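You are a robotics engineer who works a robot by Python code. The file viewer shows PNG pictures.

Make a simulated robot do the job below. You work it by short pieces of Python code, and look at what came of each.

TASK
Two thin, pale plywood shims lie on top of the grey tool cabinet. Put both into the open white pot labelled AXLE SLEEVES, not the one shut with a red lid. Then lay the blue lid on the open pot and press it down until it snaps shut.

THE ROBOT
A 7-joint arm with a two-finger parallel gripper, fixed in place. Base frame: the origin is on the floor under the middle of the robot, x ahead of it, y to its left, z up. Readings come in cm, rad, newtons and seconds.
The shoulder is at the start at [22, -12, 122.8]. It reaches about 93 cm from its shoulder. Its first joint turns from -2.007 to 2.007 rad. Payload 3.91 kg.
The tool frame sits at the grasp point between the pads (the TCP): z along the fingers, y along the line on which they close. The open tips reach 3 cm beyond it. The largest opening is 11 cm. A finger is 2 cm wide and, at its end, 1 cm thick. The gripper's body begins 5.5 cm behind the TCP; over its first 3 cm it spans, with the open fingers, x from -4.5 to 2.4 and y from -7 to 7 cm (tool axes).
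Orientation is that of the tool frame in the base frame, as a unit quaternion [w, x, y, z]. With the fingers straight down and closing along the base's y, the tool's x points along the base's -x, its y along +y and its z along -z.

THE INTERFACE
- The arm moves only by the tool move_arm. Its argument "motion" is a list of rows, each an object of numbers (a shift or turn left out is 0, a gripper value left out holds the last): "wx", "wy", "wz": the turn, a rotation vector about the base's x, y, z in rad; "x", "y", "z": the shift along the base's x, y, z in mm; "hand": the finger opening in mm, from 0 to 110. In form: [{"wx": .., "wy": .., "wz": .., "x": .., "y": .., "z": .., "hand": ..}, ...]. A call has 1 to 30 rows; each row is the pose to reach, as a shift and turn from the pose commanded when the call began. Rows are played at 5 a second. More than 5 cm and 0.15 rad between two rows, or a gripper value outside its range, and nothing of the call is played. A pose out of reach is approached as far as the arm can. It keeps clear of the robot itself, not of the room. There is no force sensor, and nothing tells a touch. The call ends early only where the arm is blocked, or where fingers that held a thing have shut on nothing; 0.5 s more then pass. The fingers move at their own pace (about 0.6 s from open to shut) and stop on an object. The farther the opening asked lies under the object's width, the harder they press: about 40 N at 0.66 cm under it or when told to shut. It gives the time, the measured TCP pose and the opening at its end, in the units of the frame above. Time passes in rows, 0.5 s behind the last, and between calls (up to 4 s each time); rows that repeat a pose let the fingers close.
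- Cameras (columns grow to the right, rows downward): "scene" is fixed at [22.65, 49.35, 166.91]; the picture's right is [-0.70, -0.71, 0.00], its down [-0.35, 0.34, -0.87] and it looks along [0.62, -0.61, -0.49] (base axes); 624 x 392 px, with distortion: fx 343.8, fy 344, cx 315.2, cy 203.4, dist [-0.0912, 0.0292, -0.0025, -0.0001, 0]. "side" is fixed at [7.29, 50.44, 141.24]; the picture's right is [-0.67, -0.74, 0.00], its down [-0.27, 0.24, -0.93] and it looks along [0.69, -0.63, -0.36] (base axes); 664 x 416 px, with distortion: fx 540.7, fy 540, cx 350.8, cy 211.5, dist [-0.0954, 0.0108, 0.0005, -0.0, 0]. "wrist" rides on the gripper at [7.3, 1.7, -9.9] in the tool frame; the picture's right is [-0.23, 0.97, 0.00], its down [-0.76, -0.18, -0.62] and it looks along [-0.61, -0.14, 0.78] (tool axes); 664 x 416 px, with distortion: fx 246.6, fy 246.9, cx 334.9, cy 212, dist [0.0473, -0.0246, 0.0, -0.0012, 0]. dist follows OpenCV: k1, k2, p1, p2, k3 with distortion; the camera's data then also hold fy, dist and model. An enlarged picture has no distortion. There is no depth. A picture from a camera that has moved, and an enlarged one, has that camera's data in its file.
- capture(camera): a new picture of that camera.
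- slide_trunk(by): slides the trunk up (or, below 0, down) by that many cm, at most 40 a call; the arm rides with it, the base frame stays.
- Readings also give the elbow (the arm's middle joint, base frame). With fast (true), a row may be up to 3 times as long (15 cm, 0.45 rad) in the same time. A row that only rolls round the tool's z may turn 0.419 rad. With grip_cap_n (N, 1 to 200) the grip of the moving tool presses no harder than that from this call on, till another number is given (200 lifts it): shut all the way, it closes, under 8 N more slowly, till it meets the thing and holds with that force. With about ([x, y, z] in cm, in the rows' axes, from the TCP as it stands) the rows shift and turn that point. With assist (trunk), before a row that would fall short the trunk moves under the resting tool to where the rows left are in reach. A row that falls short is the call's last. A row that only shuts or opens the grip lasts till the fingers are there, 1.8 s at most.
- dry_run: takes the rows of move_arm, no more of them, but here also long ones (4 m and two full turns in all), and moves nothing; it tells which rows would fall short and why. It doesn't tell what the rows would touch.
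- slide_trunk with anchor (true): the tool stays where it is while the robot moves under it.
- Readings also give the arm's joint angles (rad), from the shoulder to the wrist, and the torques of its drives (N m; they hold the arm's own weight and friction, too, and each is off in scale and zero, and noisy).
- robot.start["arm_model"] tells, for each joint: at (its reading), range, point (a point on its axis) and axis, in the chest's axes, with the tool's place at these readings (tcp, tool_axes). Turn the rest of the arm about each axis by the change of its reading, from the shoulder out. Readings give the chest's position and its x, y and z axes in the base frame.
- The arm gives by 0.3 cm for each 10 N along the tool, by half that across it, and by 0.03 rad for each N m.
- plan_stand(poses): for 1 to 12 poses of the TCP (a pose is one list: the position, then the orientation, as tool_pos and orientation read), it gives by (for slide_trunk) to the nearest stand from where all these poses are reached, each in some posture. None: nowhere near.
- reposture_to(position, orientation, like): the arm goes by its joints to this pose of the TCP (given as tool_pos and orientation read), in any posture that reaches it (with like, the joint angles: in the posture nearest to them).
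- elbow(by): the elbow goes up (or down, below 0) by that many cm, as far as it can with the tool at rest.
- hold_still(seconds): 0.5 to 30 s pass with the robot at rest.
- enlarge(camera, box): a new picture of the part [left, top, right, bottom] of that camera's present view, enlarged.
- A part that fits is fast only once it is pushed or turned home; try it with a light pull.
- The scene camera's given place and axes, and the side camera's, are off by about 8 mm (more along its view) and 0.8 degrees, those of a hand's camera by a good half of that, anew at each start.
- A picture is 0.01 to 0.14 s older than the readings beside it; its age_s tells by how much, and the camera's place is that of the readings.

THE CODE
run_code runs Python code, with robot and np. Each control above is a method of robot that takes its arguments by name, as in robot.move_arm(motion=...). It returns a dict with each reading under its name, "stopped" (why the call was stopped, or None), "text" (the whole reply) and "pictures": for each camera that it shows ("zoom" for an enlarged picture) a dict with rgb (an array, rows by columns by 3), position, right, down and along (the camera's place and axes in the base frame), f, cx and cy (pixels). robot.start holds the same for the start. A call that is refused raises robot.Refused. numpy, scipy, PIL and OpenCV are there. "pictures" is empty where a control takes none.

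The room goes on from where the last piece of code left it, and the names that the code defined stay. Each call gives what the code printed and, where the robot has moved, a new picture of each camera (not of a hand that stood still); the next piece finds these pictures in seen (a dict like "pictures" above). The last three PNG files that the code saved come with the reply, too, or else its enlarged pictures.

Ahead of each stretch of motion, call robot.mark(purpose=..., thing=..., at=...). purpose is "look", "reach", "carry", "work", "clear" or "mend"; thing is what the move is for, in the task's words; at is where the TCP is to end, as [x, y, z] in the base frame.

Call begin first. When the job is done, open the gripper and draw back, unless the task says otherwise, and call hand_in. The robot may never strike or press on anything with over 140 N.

Request:
begin()

```text
The code runs in /workdir/runs/start0.
time_s: 0.0
tool_pos: [46.98, -29.65, 124.81]
orientation: [0.0, 0.001, 1.0, 0.0]
opening: 10.99
joint angles: [0.691, -0.087, 0.073, 2.257, 0.007, 0.974, -0.623]
joint torques: [-0.82, -5.72, 0.23, -6.92, -0.05, 0.04, -0.01]
elbow: [22.65, -12.05, 161.35]
trunk travel left (down, up): [-80.3, 18.7]
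chest position: [22.05, -0.06, 122.69]
chest axes: [[1.0, 0.0, -0.0006], [0.0, 1.0, 0.0007], [0.0006, -0.0007, 1.0]]
at 0 s; pictures: scene, wrist, side
```

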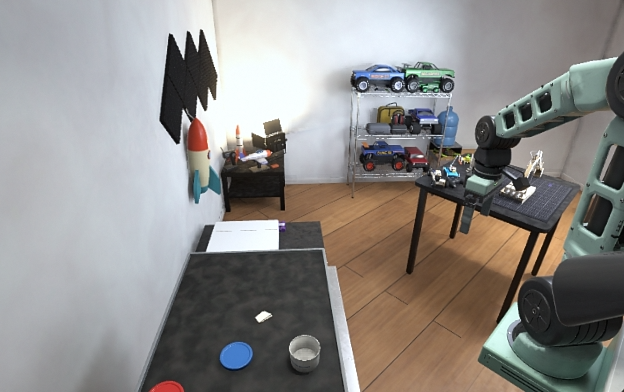

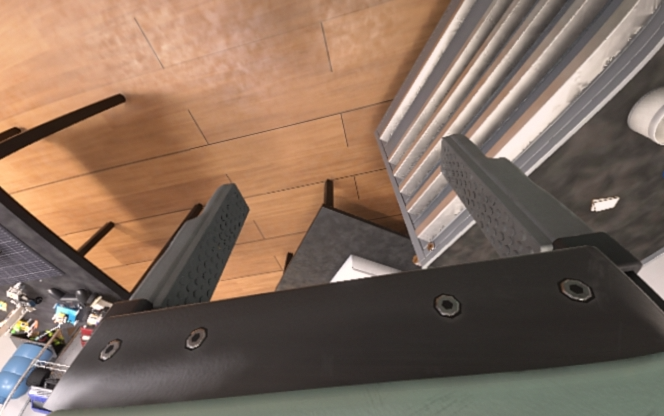

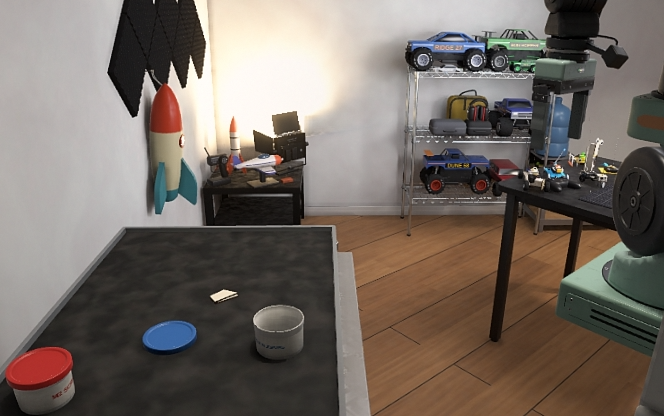

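```python
import cv2, pprint
from PIL import Image
s=robot.start
print({k:(v if k not in('pictures',) else list(v)) for k,v in s.items()})
z1=robot.enlarge(camera="side",box=[185,265,265,325])
z2=robot.enlarge(camera="side",box=[225,290,335,370])
z3=robot.enlarge(camera="scene",box=[235,295,295,335])
print(z1['text'])
print({k:v for k,v in z1['pictures']['zoom'].items() if k!='rgb'})
```

```text
{'stopped': None, 'text': 'time_s: 0.0\ntool_pos: [46.98, -29.65, 124.81]\norientation: [0.0, 0.001, 1.0, 0.0]\nopening: 10.99\njoint angles: [0.691, -0.087, 0.073, 2.257, 0.007, 0.974, -0.623]\njoint torques: [-0.82, -5.72, 0.23, -6.92, -0.05, 0.04, -0.01]\nelbow: [22.65, -12.05, 161.35]\ntrunk travel left (down, up): [-80.3, 18.7]\nchest position: [22.05, -0.06, 122.69]\nchest axes: [[1.0, 0.0, -0.0006], [0.0, 1.0, 0.0007], [0.0006, -0.0007, 1.0]]', 'time_s': 0.0, 'tool_pos': [46.98, -29.65, 124.81], 'orientation': [0.0, 0.001, 1.0, 0.0], 'opening': 10.99, 'joint angles': [0.691, -0.087, 0.073, 2.257, 0.007, 0.974, -0.623], 'joint torques': [-0.82, -5.72, 0.23, -6.92, -0.05, 0.04, -0.01], 'elbow': [22.65, -12.05, 161.35], 'trunk travel left (down, up)': [-80.3, 18.7], 'chest position': [22.05, -0.06, 122.69], 'chest axes': [[1.0, 0.0, -0.0006], [0.0, 1.0, 0.0007], [0.0006, -0.0007, 1.0]], 'pictures': ['scene', 'wrist', 'side'], 'arm_model': {'at': [0.69185, -0.08779, 0.0733, 2.25619, 0.00768, 0.97302, -0.62326], 'range': [[-1.95477, 1.95477], [-0.31416, 2.70526], [-2.56563, 2.56563], [0.03491, 2.56563], [-2.86234, 2.86234], [-2.00713, 2.00713], [-3.00197, 3.00197]], 'point': [[-0.07, -11.93, -9.96], [-0.08, -11.92, 0.04], [-0.86, -11.27, 11.45], [0.41, -11.95, 38.39], [9.44, -18.41, 35.45], [24.89, -29.52, 22.51], [24.89, -29.52, 15.51]], 'axis': [[0.0006, -0.0007, -1.0], [0.6379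, 0.7701, -0.0001], [-0.0681, 0.0566, 0.9961], [0.5801, 0.8145, -0.0066], [0.6716, -0.4828, -0.562], [0.5836, 0.812, -0.0002], [0.0006, -0.0007, -1.0]], 'slides': [False, False, False, False, False, False, False], 'tcp': [24.9, -29.53, 2.01], 'tool_axes': [[-1.0, 0.0, -0.0006], [0.0, 1.0, -0.0007], [0.0006, -0.0007, -1.0]]}}
6.77 times; it has an f, cx and cy of its own
{'position': array([  7.29,  50.44, 141.24]), 'right': array([-0.6695, -0.7428,  0.    ]), 'down': array([-0.2657,  0.2394, -0.9339]), 'along': array([ 0.6937, -0.6252, -0.3576]), 'f': 3658.1, 'cx': 1191.4, 'cy': -363.9, 'age_s': 0.062}
at 0 s; pictures: 002_zoom.png, 003_zoom.png, 004_zoom.png
```

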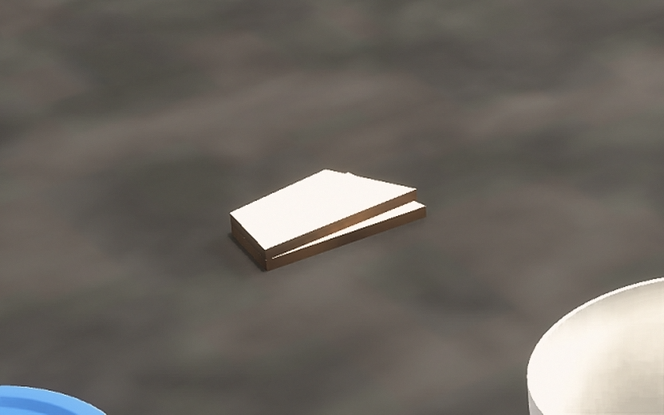

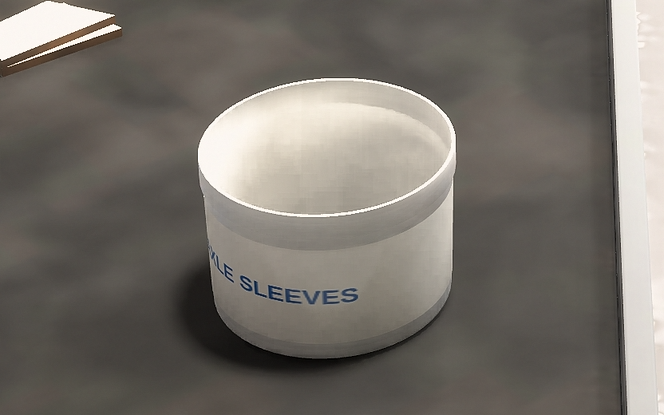

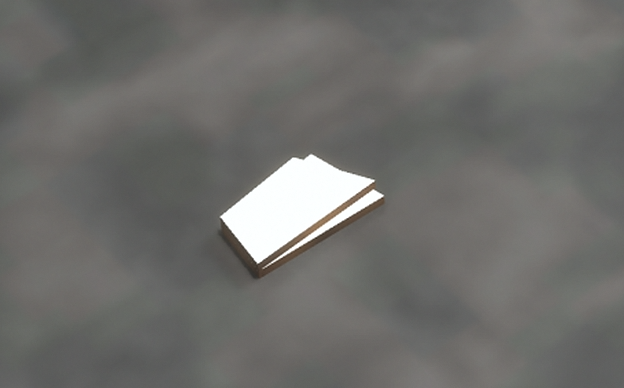

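```python
def zp(cam,box,name=None):
    z=robot.enlarge(camera=cam,box=box)['pictures']['zoom']
    if name: Image.fromarray(z['rgb']).save(name)
    return z
Z={}
Z['sh_side']=z1['pictures']['zoom'];Z['pot_side']=z2['pictures']['zoom'];Z['sh_scene']=z3['pictures']['zoom']
Z['pot_scene']=zp('scene',[265,325,345,385],'a.png')
Z['lid_scene']=zp('scene',[200,330,275,380],'b.png')
Z['lid_side']=zp('side',[125,308,215,368],'c.png')
```

```text
at 0 s; pictures: a.png, b.png, c.png
```

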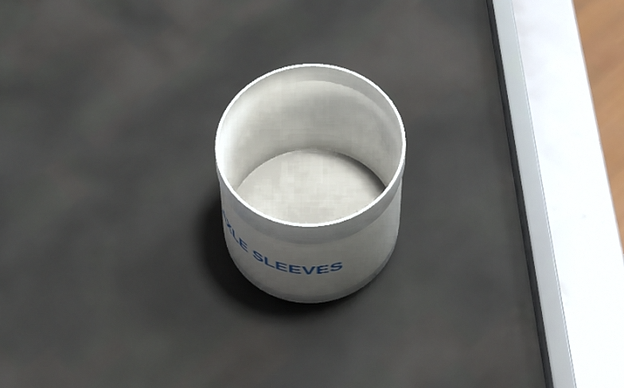

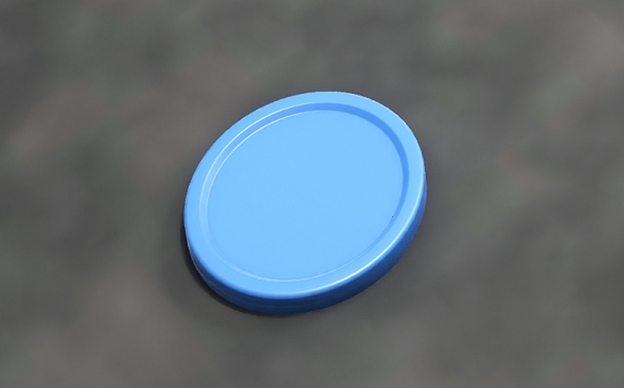

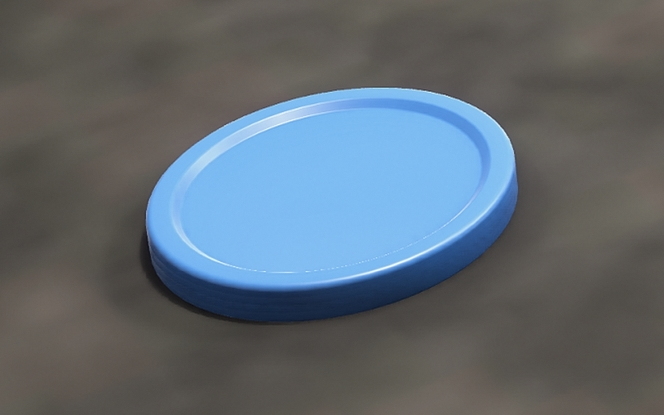

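```python
Z['sh_wrist']=zp('wrist',[575,185,635,225],'a.png')
Z['pot_wrist']=zp('wrist',[590,75,664,155],'b.png')
Z['red_side']=zp('side',[0,335,110,416],'c.png')
for k in Z: print(k,{a:b for a,b in Z[k].items() if a!='rgb'},Z[k]['rgb'].shape)
print({a:b for a,b in s['pictures']['wrist'].items() if a!='rgb'})
```

```text
sh_side {'position': array([  7.29,  50.44, 141.24]), 'right': array([-0.6695, -0.7428,  0.    ]), 'down': array([-0.2657,  0.2394, -0.9339]), 'along': array([ 0.6937, -0.6252, -0.3576]), 'f': 3658.1, 'cx': 1191.4, 'cy': -363.9, 'age_s': 0.062} (415, 664, 3)
pot_side {'position': array([  7.29,  50.44, 141.24]), 'right': array([-0.6695, -0.7428,  0.    ]), 'down': array([-0.2657,  0.2394, -0.9339]), 'along': array([ 0.6937, -0.6252, -0.3576]), 'f': 2734.6, 'cx': 694.3, 'cy': -398.3, 'age_s': 0.062} (415, 664, 3)
sh_scene {'position': array([ 22.65,  49.35, 166.91]), 'right': array([-0.7   , -0.7142,  0.    ]), 'down': array([-0.347 ,  0.3401, -0.8741]), 'along': array([ 0.6242, -0.6118, -0.4858]), 'f': 3181.0, 'cx': 784.7, 'cy': -855.1, 'age_s': 0.053} (388, 624, 3)
pot_scene {'position': array([ 22.65,  49.35, 166.91]), 'right': array([-0.7   , -0.7142,  0.    ]), 'down': array([-0.347 ,  0.3401, -0.8741]), 'along': array([ 0.6242, -0.6118, -0.4858]), 'f': 2088.2, 'cx': 375.7, 'cy': -748.8, 'age_s': 0.053} (388, 624, 3)
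lid_scene {'position': array([ 22.65,  49.35, 166.91]), 'right': array([-0.7   , -0.7142,  0.    ]), 'down': array([-0.347 ,  0.3401, -0.8741]), 'along': array([ 0.6242, -0.6118, -0.4858]), 'f': 2445.3, 'cx': 881.5, 'cy': -914.9, 'age_s': 0.053} (388, 624, 3)
lid_side {'position': array([  7.29,  50.44, 141.24]), 'right': array([-0.6695, -0.7428,  0.    ]), 'down': array([-0.2657,  0.2394, -0.9339]), 'along': array([ 0.6937, -0.6252, -0.3576]), 'f': 3553.8, 'cx': 1543.1, 'cy': -640.6, 'age_s': 0.062} (415, 664, 3)
sh_wrist {'position': array([ 39.71, -27.95, 134.6 ]), 'right': array([0.2249, 0.9744, 0.0011]), 'down': array([ 0.7625, -0.1767,  0.6224]), 'along': array([ 0.6066, -0.1392, -0.7828]), 'f': 2599.5, 'cx': -2471.5, 'cy': 280.1, 'age_s': 0.051} (415, 664, 3)
pot_wrist {'position': array([ 39.71, -27.95, 134.6 ]), 'right': array([0.2249, 0.9744, 0.0011]), 'down': array([ 0.7625, -0.1767,  0.6224]), 'along': array([ 0.6066, -0.1392, -0.7828]), 'f': 1228.6, 'cx': -1126.7, 'cy': 692.9, 'age_s': 0.051} (415, 664, 3)
red_side {'position': array([  7.29,  50.44, 141.24]), 'right': array([-0.6695, -0.7428,  0.    ]), 'down': array([-0.2657,  0.2394, -0.9339]), 'along': array([ 0.6937, -0.6252, -0.3576]), 'f': 2493.7, 'cx': 1728.1, 'cy': -584.2, 'age_s': 0.062} (415, 664, 3)
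{'position': array([ 39.71, -27.95, 134.6 ]), 'right': array([0.2249, 0.9744, 0.0011]), 'down': array([ 0.7625, -0.1767,  0.6224]), 'along': array([ 0.6066, -0.1392, -0.7828]), 'f': 246.6, 'cx': 334.9, 'cy': 212.0, 'fy': 246.9, 'dist': array([ 0.0473, -0.0246,  0.    , -0.0012,  0.    ]), 'model': 'radial', 'age_s': 0.051}
at 0 s; pictures: a.png, b.png, c.png
```

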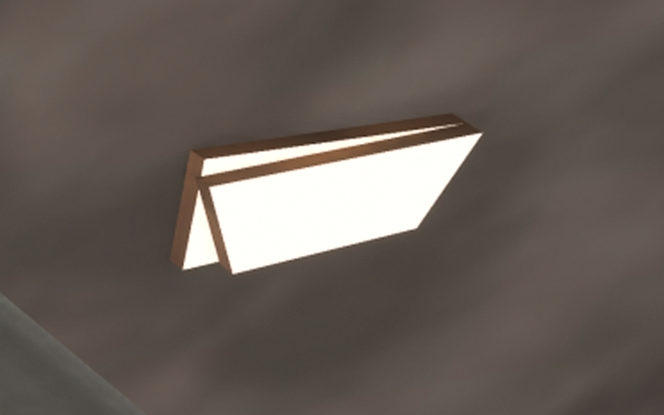

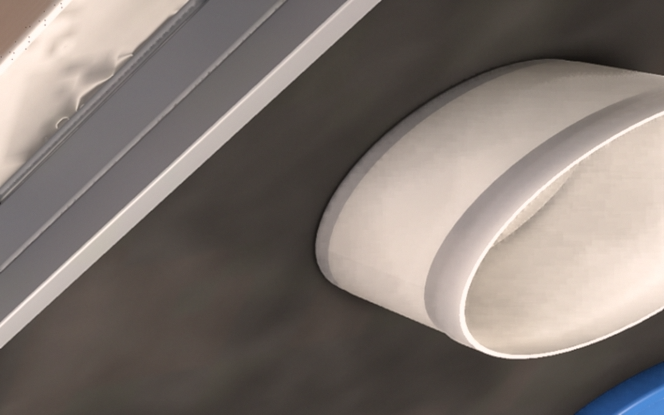

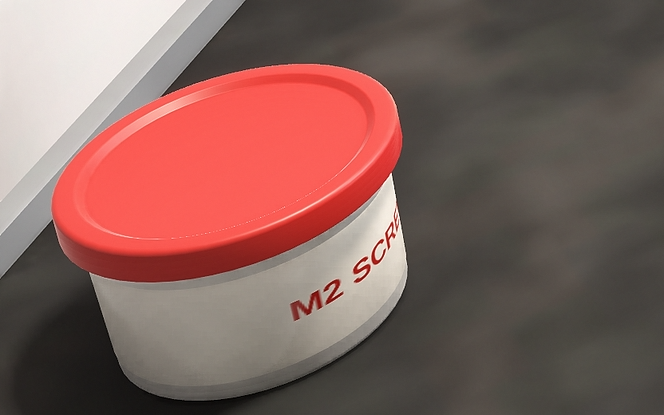

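```python
from scipy.optimize import least_squares
from scipy.spatial.transform import Rotation as Rot
np.set_printoptions(precision=3,suppress=True)
def ray(c,u,v):
    if 'dist' in c:
        K=np.array([[c['f'],0,c['cx']],[0,c.get('fy',c['f']),c['cy']],[0,0,1]])
        x,y=cv2.undistortPoints(np.array([[[u,v]]],float),K,np.array(c['dist']))[0,0]
    else:
        x=(u-c['cx'])/c['f'];y=(v-c['cy'])/c['f']
    d=c['along']+x*c['right']+y*c['down']
    return np.array(c['position']),d/np.linalg.norm(d)
def tri(obs):
    A=np.zeros((3,3));b=np.zeros(3);R=[ray(*o) for o in obs]
    for p,d in R:
        M=np.eye(3)-np.outer(d,d);A+=M;b+=M@p
    X=np.linalg.solve(A,b)
    return X,[round(float(np.linalg.norm(np.cross(X-p,d))),2) for p,d in R]
def onz(c,u,v,z):
    p,d=ray(c,u,v);return p+d*(z-p[2])/d[2]
def proj(c,X):
    X=np.atleast_2d(X)-c['position']
    x=X@c['right']/(X@c['along']);y=X@c['down']/(X@c['along'])
    if 'dist' in c:
        k1,k2,p1,p2,k3=c['dist'];r=x*x+y*y;f=1+k1*r+k2*r*r+k3*r**3
        x,y=x*f+2*p1*x*y+p2*(r+2*x*x),y*f+p1*(r+2*y*y)+2*p2*x*y
    return np.c_[c['cx']+c['f']*x,c['cy']+c.get('fy',c['f'])*y]
cs={'left':[(231,213),(221,218),(416,228)],'near':[(266,249),(258,264),(482,133)],'right':[(416,189),(375,181),(209,186)],'far':[(326,169),(294,158),(233,274)]}
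C={}
for k,v in cs.items():
    o=[(Z[n],*p) for n,p in zip(['sh_side','sh_scene','sh_wrist'],v)]
    C[k]=tri(o)[0]
    print(k,tri(o),tri(o[:2]),tri([o[0],o[2]]),tri(o[1:]))
```

```text
left (array([79.001, 16.361, 97.42 ]), [0.08, 0.13, 0.07]) (array([78.582, 16.577, 97.744]), [0.05, 0.05]) (array([79.103, 16.384, 97.421]), [0.01, 0.01]) (array([78.966, 16.324, 97.41 ]), [0.1, 0.1])
near (array([76.939, 16.579, 97.413]), [0.08, 0.12, 0.05]) (array([76.539, 16.794, 97.748]), [0.04, 0.04]) (array([77.024, 16.593, 97.418]), [0.02, 0.02]) (array([76.912, 16.551, 97.387]), [0.08, 0.08])
right (array([77.152, 12.422, 97.348]), [0.11, 0.18, 0.09]) (array([76.642, 12.721, 97.752]), [0.08, 0.08]) (array([77.292, 12.458, 97.34 ]), [0.01, 0.01]) (array([77.096, 12.366, 97.349]), [0.13, 0.13])
far (array([79.409, 13.575, 97.402]), [0.1, 0.17, 0.1]) (array([78.914, 13.844, 97.768]), [0.08, 0.08]) (array([79.549, 13.611, 97.394]), [0.01, 0.01]) (array([79.355, 13.52 , 97.411]), [0.13, 0.13])
at 0 s; pictures: none, as the robot has not moved
```

```python
def crop(c,box,sc,name):
    im=Image.fromarray(c['rgb']).crop(box)
    im=im.resize((im.width*sc,im.height*sc),Image.BICUBIC);im.save(name)
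crop(Z['sh_side'],(210,150,450,290),4,'a.png')
crop(Z['sh_scene'],(200,140,400,290),4,'b.png')
crop(Z['sh_wrist'],(150,100,500,290),3,'c.png')
```

```text
at 0 s; pictures: a.png, b.png, c.png
```

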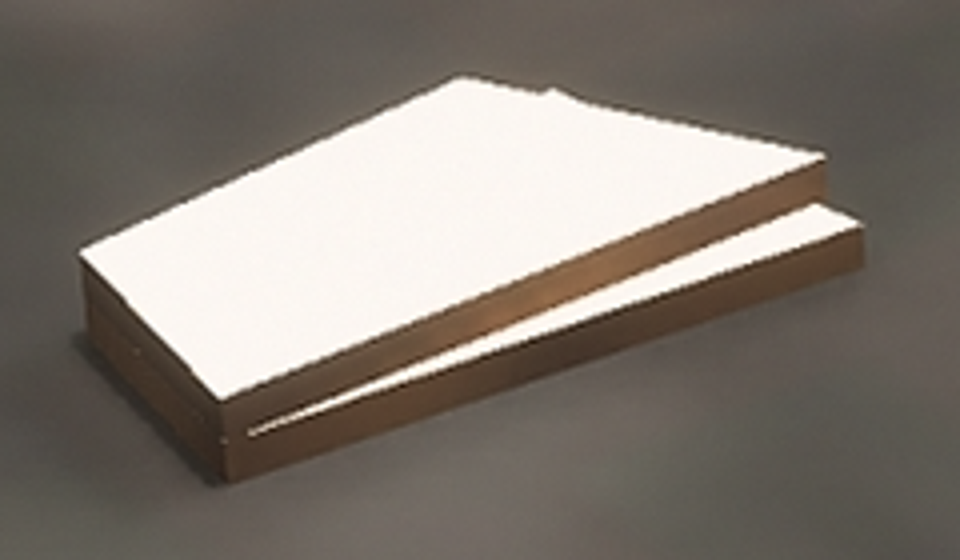

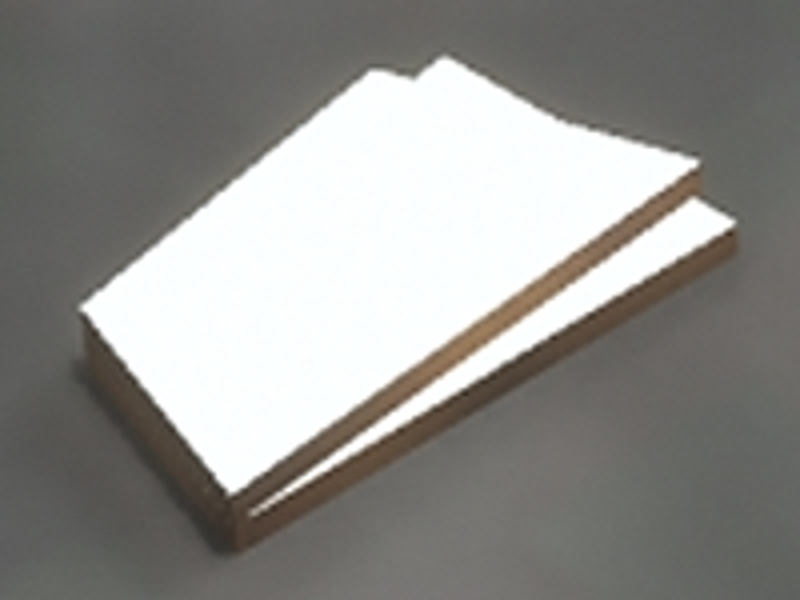

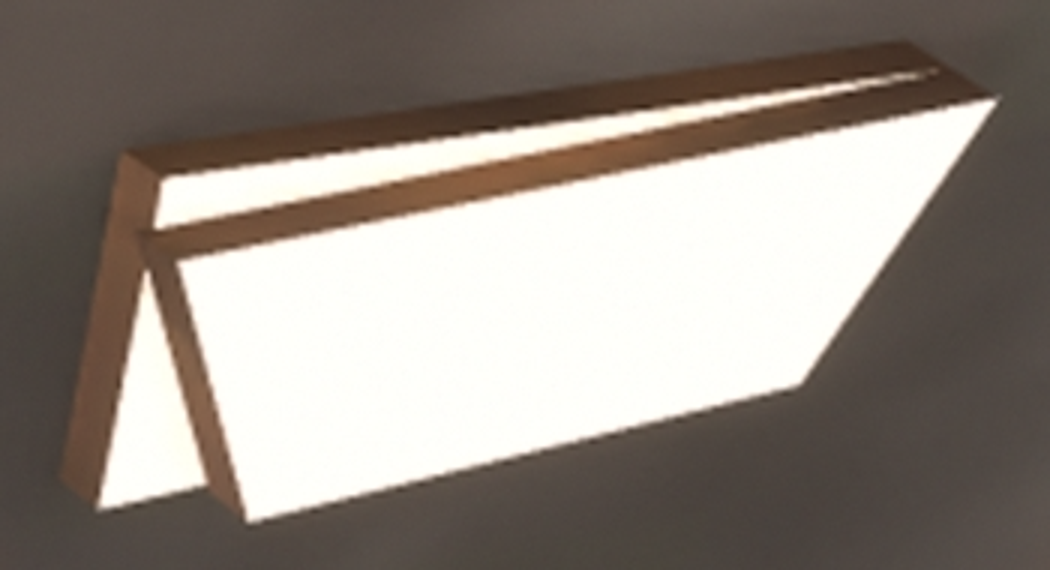

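```python
def S(u,v): return (Z['sh_side'],210+(u+.5)/4-.5,150+(v+.5)/4-.5)
def Sc(u,v): return (Z['sh_scene'],200+(u+.5)/4-.5,140+(v+.5)/4-.5)
def W(u,v): return (Z['sh_wrist'],150+(u+.5)/3-.5,100+(v+.5)/3-.5)
OBS={'t_left':[S(78,253),Sc(79,309),W(802,384)],
't_near':[S(222,401),Sc(230,497),W(1001,97)],
't_right':[S(828,156),Sc(702,161),W(177,261)],
't_far':[S(461,76),Sc(373,68),W(247,522)],
'b_right':[S(866,225),Sc(738,222),W(162,179)],
'b_far':[S(553,88),Sc(445,55),W(98,511)],
'b_right0':[S(863,265),Sc(737,252),W(125,150)],
'b_near0':[S(229,485),Sc(240,555),W(908,40)]}
for k,o in OBS.items(): print(k,tri(o))
```

```text
t_left (array([79.03 , 16.389, 97.424]), [0.08, 0.11, 0.05])
t_near (array([76.941, 16.602, 97.407]), [0.08, 0.1, 0.04])
t_right (array([77.158, 12.406, 97.36 ]), [0.1, 0.17, 0.09])
t_far (array([79.445, 13.58 , 97.397]), [0.11, 0.15, 0.08])
b_right (array([76.77 , 12.408, 97.054]), [0.1, 0.16, 0.09])
b_far (array([79.442, 12.979, 97.096]), [0.11, 0.16, 0.09])
b_right0 (array([76.785, 12.432, 96.767]), [0.12, 0.17, 0.08])
b_near0 (array([76.948, 16.588, 96.825]), [0.1, 0.11, 0.04])
at 0 s; pictures: none, as the robot has not moved
```

```python
Z['g_side']=zp('side',[480,30,650,160],'a.png')
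Z['g_scene']=zp('scene',[430,140,550,245],'b.png')
def circ(c,r,z,n=720):
    t=np.linspace(0,2*np.pi,n,endpoint=False);return np.c_[c[0]+r*np.cos(t),c[1]+r*np.sin(t),np.full(n,z)]
def fitc(obs,x0):
    def res(x):
        return np.array([np.linalg.norm(onz(c,u,v,x[2])[:2]-x[:2])-x[3] for c,pts in obs for u,v in pts])
    r=least_squares(res,x0);return r.x,np.std(r.fun)
rim=[(Z['pot_side'],[(198,155),(456,138),(338,78),(315,216),(240,203),(400,201),(240,101),(410,93)]),
(Z['pot_scene'],[(215,147),(406,143),(311,63),(311,227),(245,86),(379,87),(243,204),(378,203)]),
(Z['pot_wrist'],[(461,313),(520,358),(500,232),(600,147),(660,109),(600,342)])]
print(fitc(rim,[63,18,102,4]))
print(fitc(rim[:2],[63,18,102,4]))
lid=[(Z['lid_side'],[(147,215),(515,160),(380,88),(280,290),(230,122),(420,255)]),(Z['lid_scene'],[(184,215),(424,170),(330,92),(280,298),(230,125),(380,255)])]
print(fitc(lid,[73,28,98,4]))
print(onz(Z['red_side'],228,160,102.5))
```

```text
(array([ 60.769,  15.359, 101.388,   3.484]), np.float64(0.11678110119194442))
(array([ 60.487,  15.619, 101.702,   3.431]), np.float64(0.06631494195360575))
(array([72.229, 26.612, 97.912,  3.735]), np.float64(0.06067928671890042))
[ 69.217  43.93  102.5  ]
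at 0 s; pictures: a.png, b.png
```

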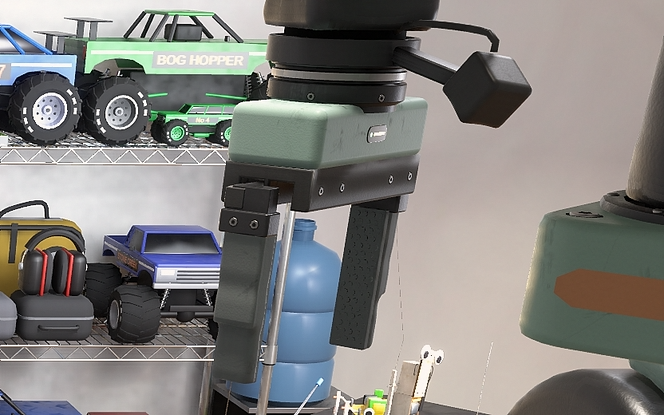

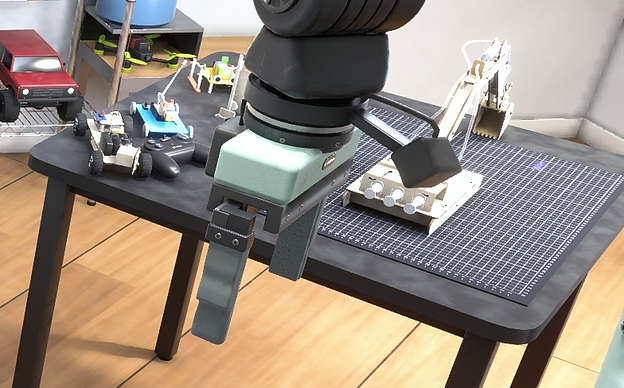

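```python
Z['f0_side']=zp('side',[505,90,615,159],'a.png')
Z['f0_scene']=zp('scene',[440,192,512,237],'b.png')
Z['f0_wrist']=zp('wrist',[150,100,600,340],'c.png')
sc=s['pictures']['scene']
for p in [(191,253),(324,250),(346,390),(140,388)]: print(onz(sc,*p,97.5))
```

```text
[116.458  15.411  97.5  ]
[ 86.843 -17.693  97.5  ]
[48.667 14.647 97.5  ]
[79.522 46.674 97.5  ]
at 0 s; pictures: a.png, b.png, c.png
```

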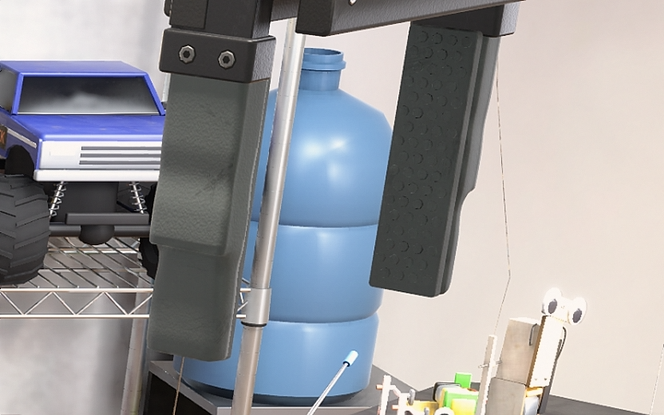

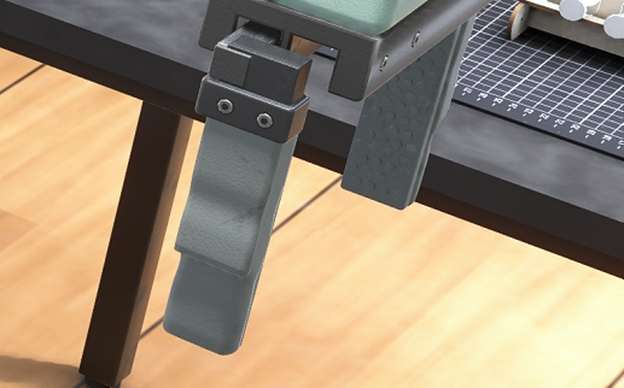

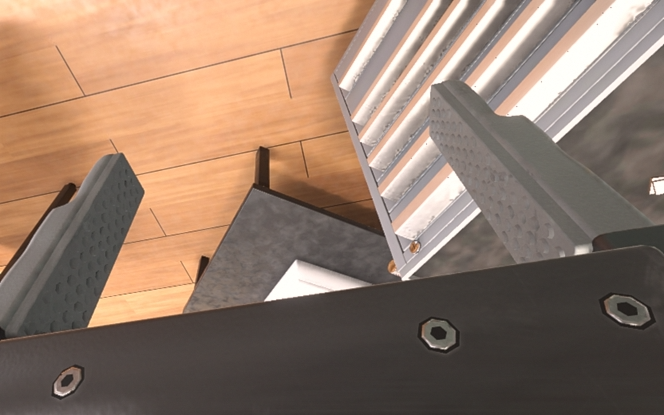

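```python
def Rq(q): return Rot.from_quat([q[1],q[2],q[3],q[0]])
def fing(st):
    R=Rq(st['orientation']);p=np.array(st['tool_pos']);o=st['opening']/2
    L=[]
    for sg in(1,-1):
        for z in (3,0):
            L.append(p+R.apply([[1,sg*o,z],[-1,sg*o,z],[-1,sg*(o+1),z],[1,sg*(o+1),z],[1,sg*o,z]]))
    return L
def over(c,lines,name,sc=2,col=(255,0,0)):
    im=cv2.resize(np.ascontiguousarray(c['rgb']),None,fx=sc,fy=sc,interpolation=cv2.INTER_CUBIC)
    for l in lines:
        p=((proj(c,l)+.5)*sc-.5)*16
        cv2.polylines(im,[p.astype(np.int32)],False,col,1,cv2.LINE_AA,4)
    Image.fromarray(im).save(name)
over(Z['f0_side'],fing(s),'a.png');over(Z['f0_scene'],fing(s),'b.png');over(Z['f0_wrist'],fing(s),'c.png')
print(robot.dry_run(motion=[dict(x=311,y=445,z=-160,wz=1.6,hand=50),dict(x=311,y=445,z=-250,wz=1.6),dict(x=138,y=450,z=-240,wz=1.6),dict(x=253,y=562,z=-250,wz=1.6)])['text'])
```

```text
every row is in reach
at 0 s; pictures: scene, wrist, side, a.png, b.png, c.png
```

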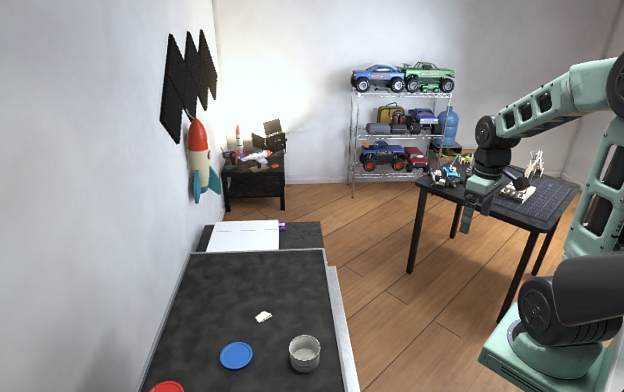

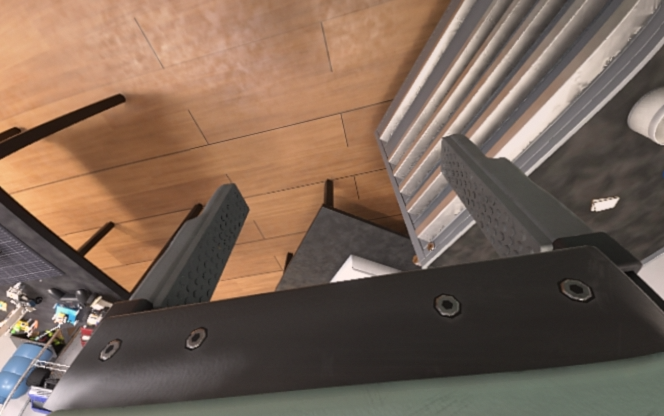

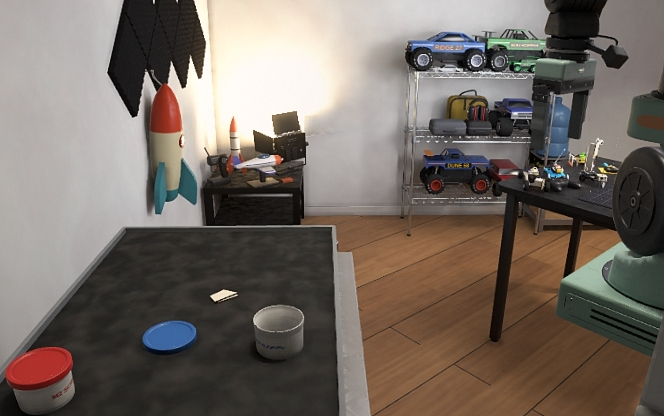

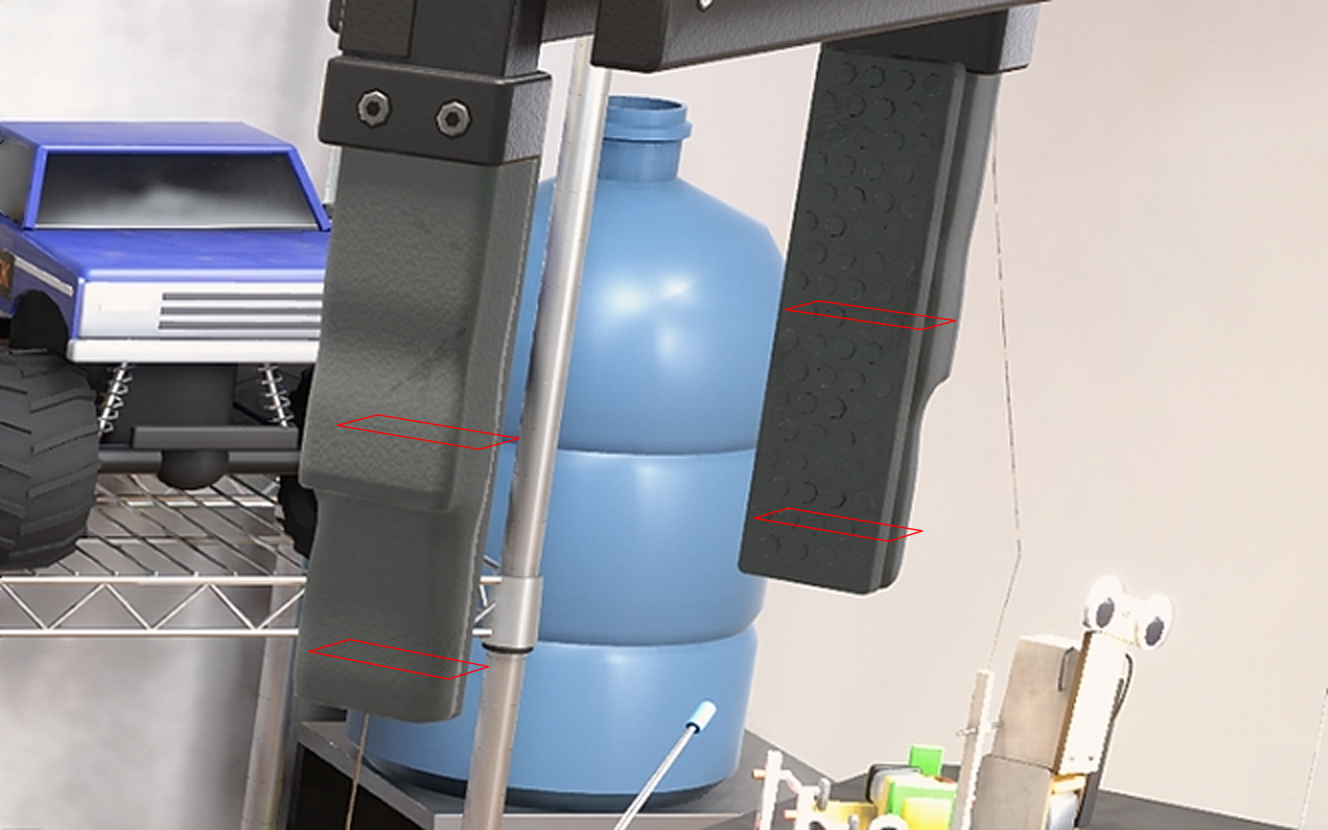

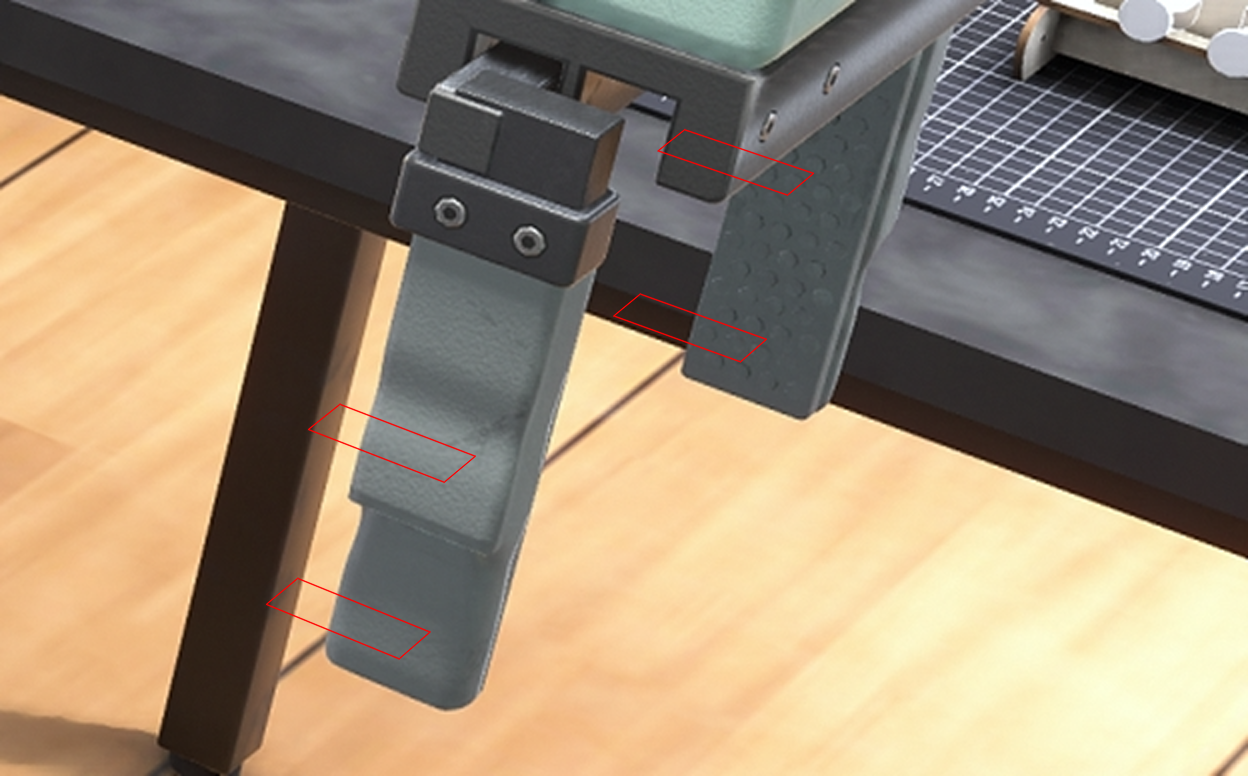

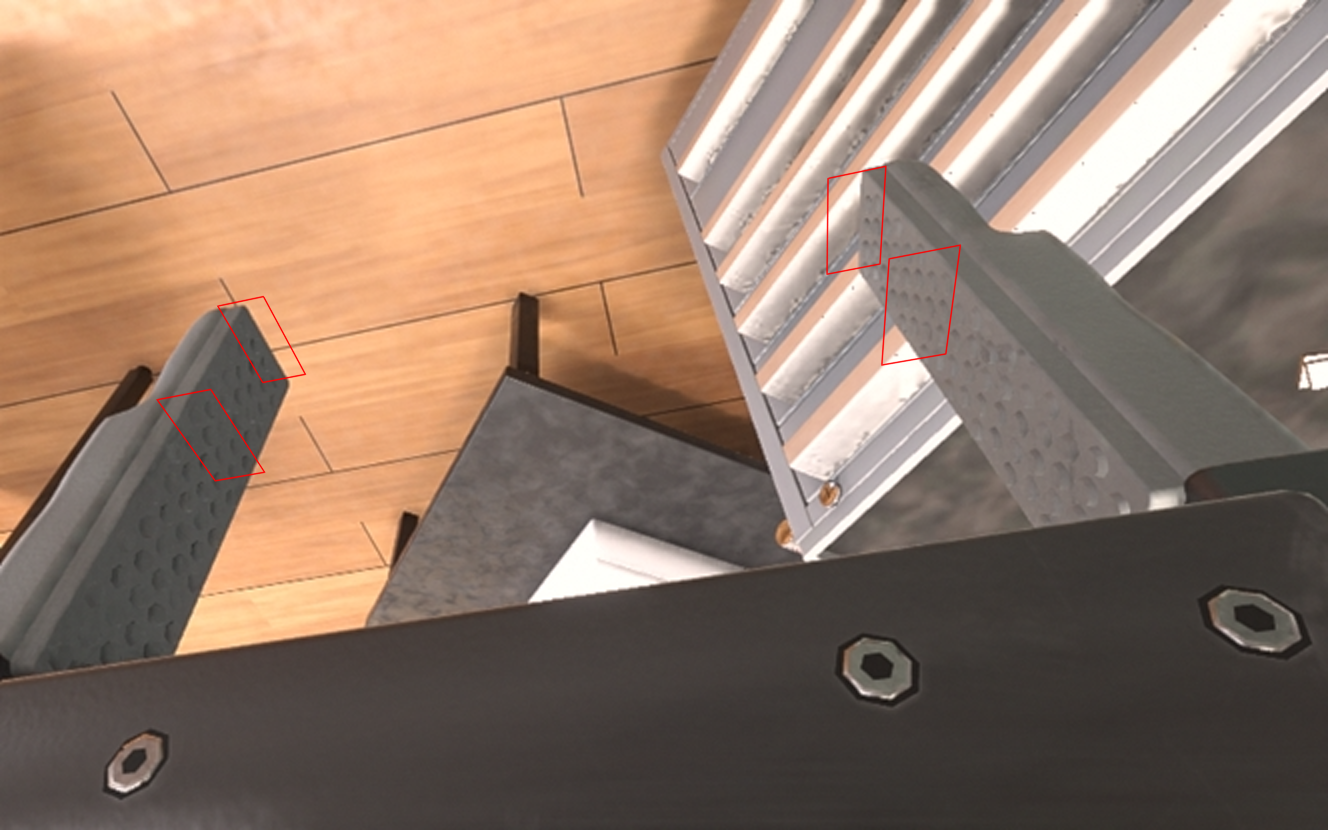

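```python
Z['f0_wl']=zp('wrist',[195,170,275,220]);Z['f0_wr']=zp('wrist',[420,125,500,175])
cmd=dict(p=np.array(s['tool_pos'],float),R=Rq(s['orientation']),h=110.)
R0=Rq([0,0,1,0])
def yawR(a): return Rot.from_rotvec([0,0,a])*R0
def rows_from(P,Rs,H):
    rows=[]
    for p,R,h in zip(P,Rs,H):
        d=(p-cmd['p'])*10;w=(R*cmd['R'].inv()).as_rotvec()
        rows.append(dict(x=float(d[0]),y=float(d[1]),z=float(d[2]),wx=float(w[0]),wy=float(w[1]),wz=float(w[2]),hand=float(h)))
    return rows
LOG=[]
def play(P,Rs,H,**kw):
    r=robot.move_arm(motion=rows_from(P,Rs,H),**kw)
    cmd.update(p=np.array(P[-1],float),R=Rs[-1],h=H[-1]);LOG.append(r)
    print(r['text']);print('stopped',r['stopped'],'cmd',cmd['p'],'rot err',(Rq(r['orientation'])*cmd['R'].inv()).as_rotvec())
    return r
def bez(ctrl,n):
    from math import comb
    ctrl=np.array(ctrl,float);m=len(ctrl)-1;t=np.linspace(0,1,500)
    B=sum(comb(m,i)*((1-t)**(m-i)*t**i)[:,None]*ctrl[i] for i in range(m+1))
    L=np.r_[0,np.cumsum(np.linalg.norm(np.diff(B,axis=0),axis=1))]
    u=(1-np.cos(np.pi*np.arange(1,n+1)/n))/2
    return np.array([[np.interp(a*L[-1],L,B[:,k]) for k in range(3)] for a in u]),u
def go(ctrl,n,R=None,h=None,**kw):
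    P,u=bez([cmd['p']]+list(ctrl),n)
    R=cmd['R'] if R is None else R;h=cmd['h'] if h is None else h
    w=(R*cmd['R'].inv()).as_rotvec()
    return play(P,[Rot.from_rotvec(w*a)*cmd['R'] for a in u],[cmd['h']+(h-cmd['h'])*a for a in u],**kw)
robot.mark(purpose="reach",thing="two plywood shims",at=[78.1,14.9,109])
r1=go([[76,11,122],[78.1,14.9,109]],19,R=yawR(1.632),h=48)
```

```text
time_s: 5.0
tool_pos: [78.09, 14.98, 109.03]
orientation: [0.0, 0.728, -0.685, 0.001]
opening: 4.78
joint angles: [-0.154, 0.932, 0.543, 1.274, -0.496, 1.066, -0.878]
joint torques: [-0.53, -22.81, 3.99, -5.89, -0.04, 0.03, -0.04]
elbow: [53.79, -5.04, 142.94]
joints allow a turn about the tool's z of: [4.712, -2.443]
trunk travel left (down, up): [-80.3, 18.7]
chest position: [22.08, -0.06, 122.85]
chest axes: [[1.0, 0.0, -0.0012], [0.0, 1.0, 0.0002], [0.0012, -0.0002, 1.0]]
stopped None cmd [ 78.1  14.9 109. ] rot err [-0.001 -0.001 -0.   ]
at 5 s; pictures: scene, wrist, side, 018_zoom.png, 019_zoom.png
```

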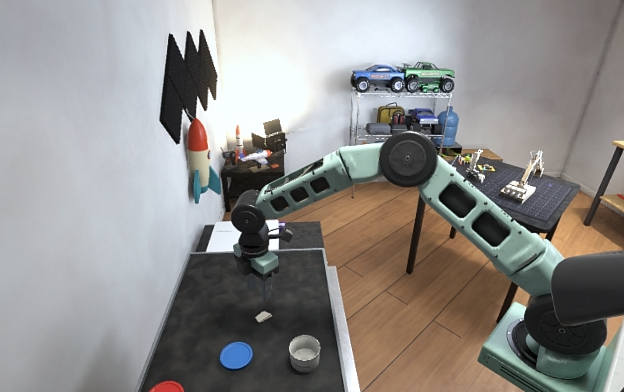

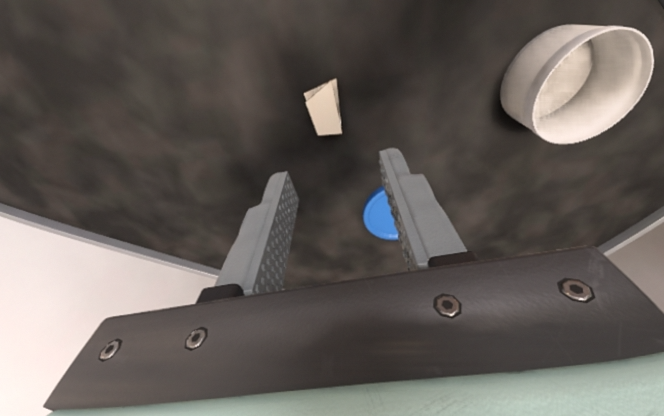

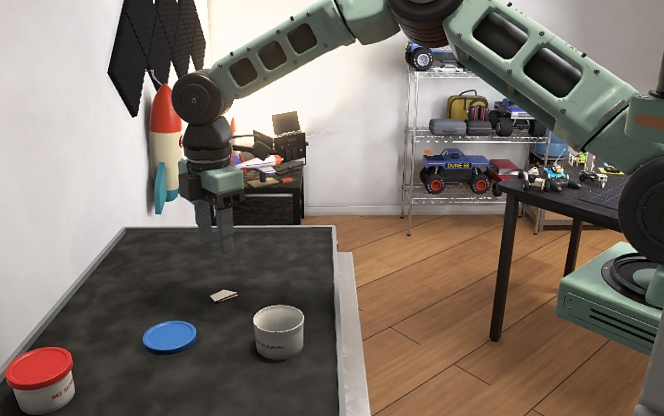

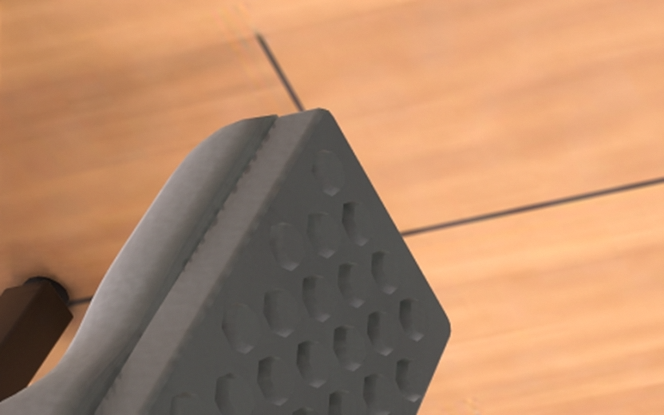

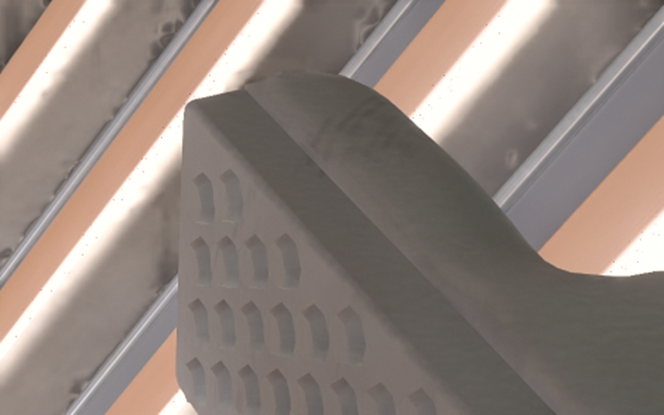

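```python
Z['sh_w1']=zp('wrist',[270,70,380,142]);Z['f1_w']=zp('wrist',[255,135,425,240]);Z['pot_w1']=zp('wrist',[490,15,664,155])
for k,n in (('sh_w1','a'),('f1_w','b'),('pot_w1','c')): over(Z[k],[],n+'.png')
```

```text
at 5 s; pictures: a.png, b.png, c.png
```

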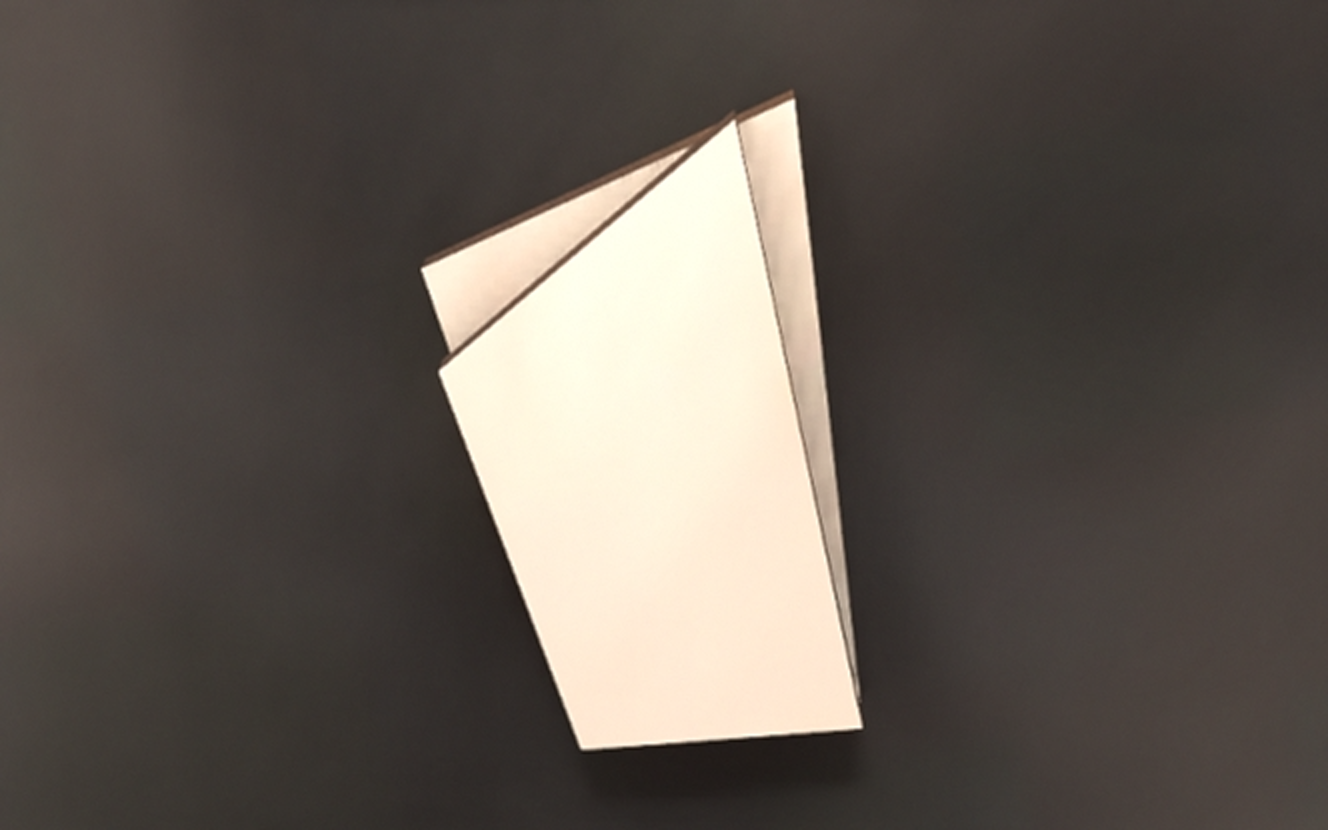

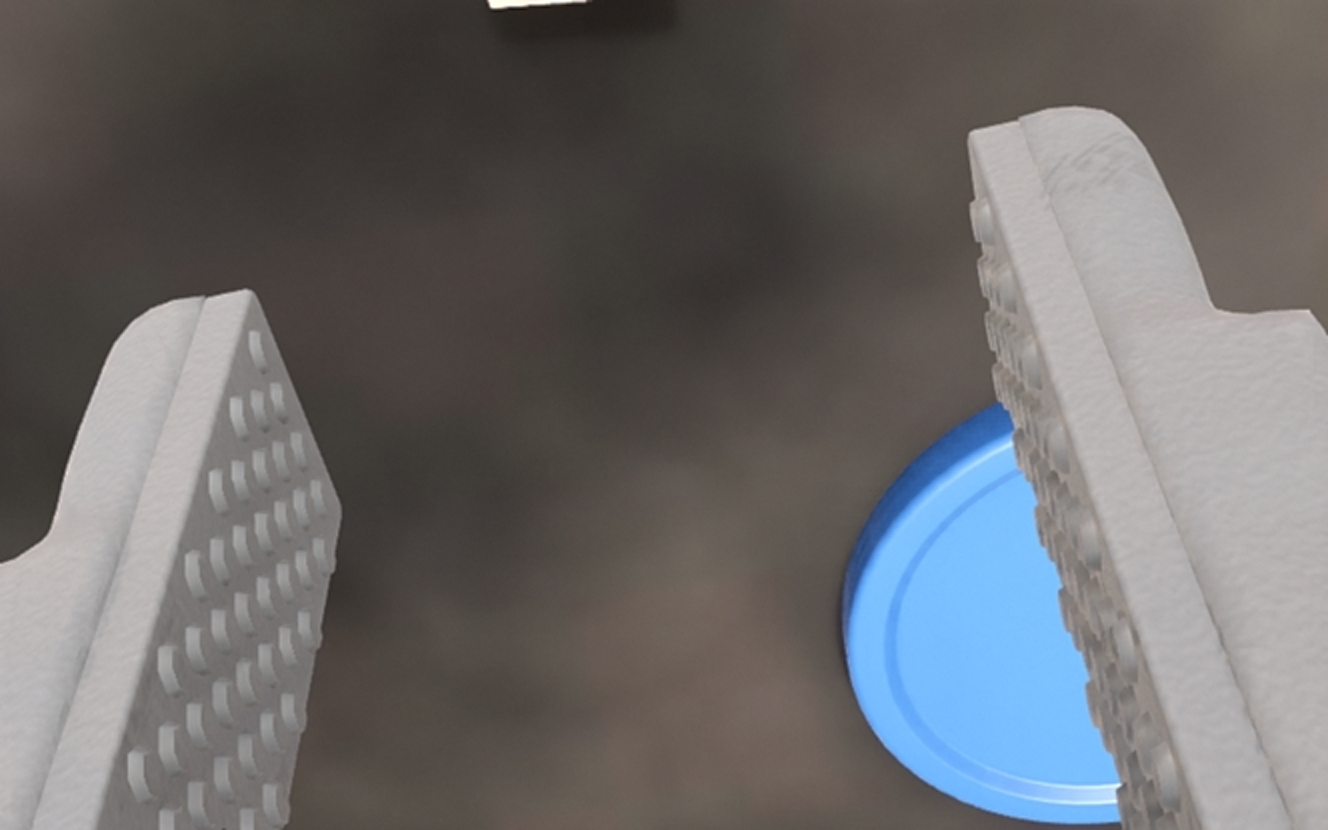

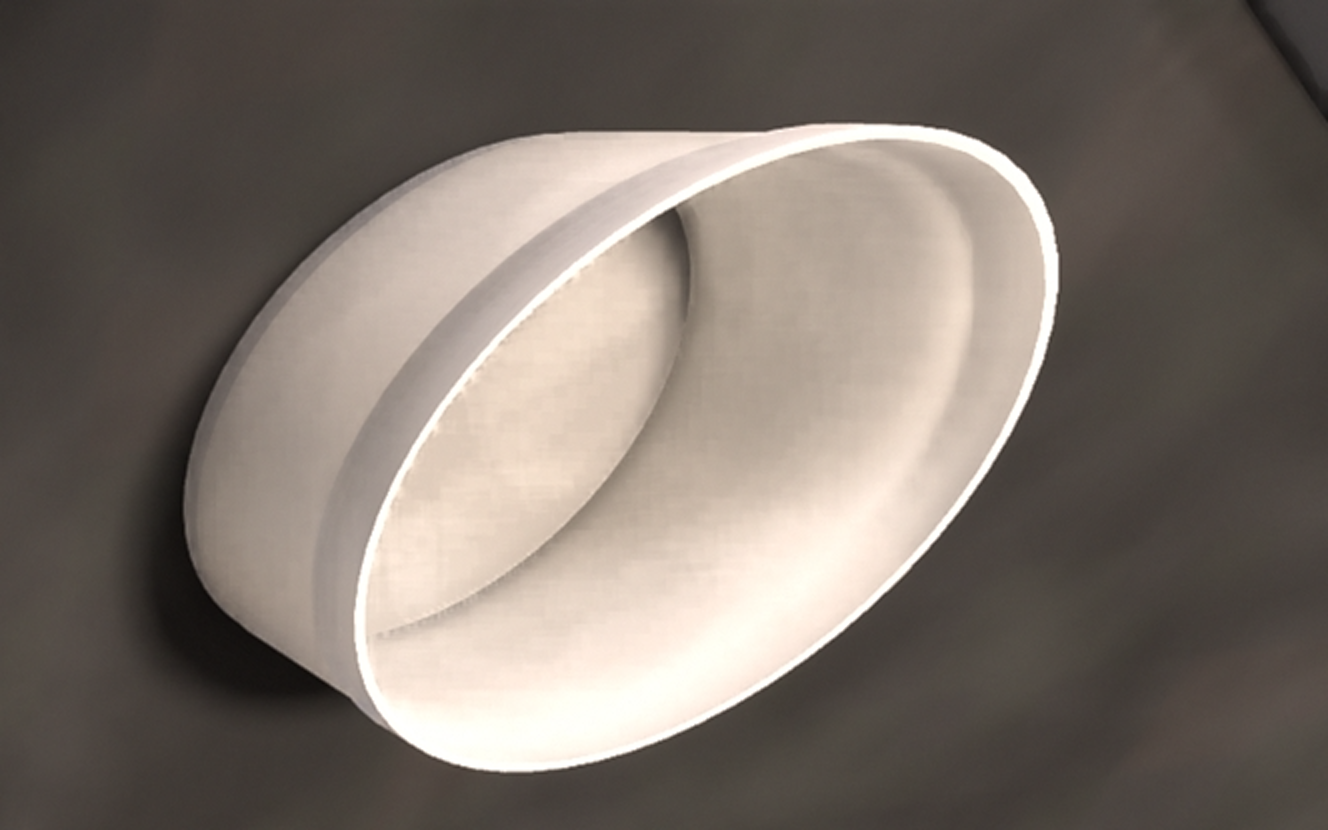

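```python
Z['f1_side']=zp('side',[165,190,275,259]);Z['f1_scene']=zp('scene',[228,268,292,308])
def bright(c,g=.6):
    d=dict(c);d['rgb']=(255*(c['rgb']/255.)**g).astype(np.uint8);return d
over(bright(Z['f1_side'],.8),[],'a.png');over(bright(Z['f1_scene'],.8),[],'b.png')
```

```text
at 5 s; pictures: a.png, b.png
```

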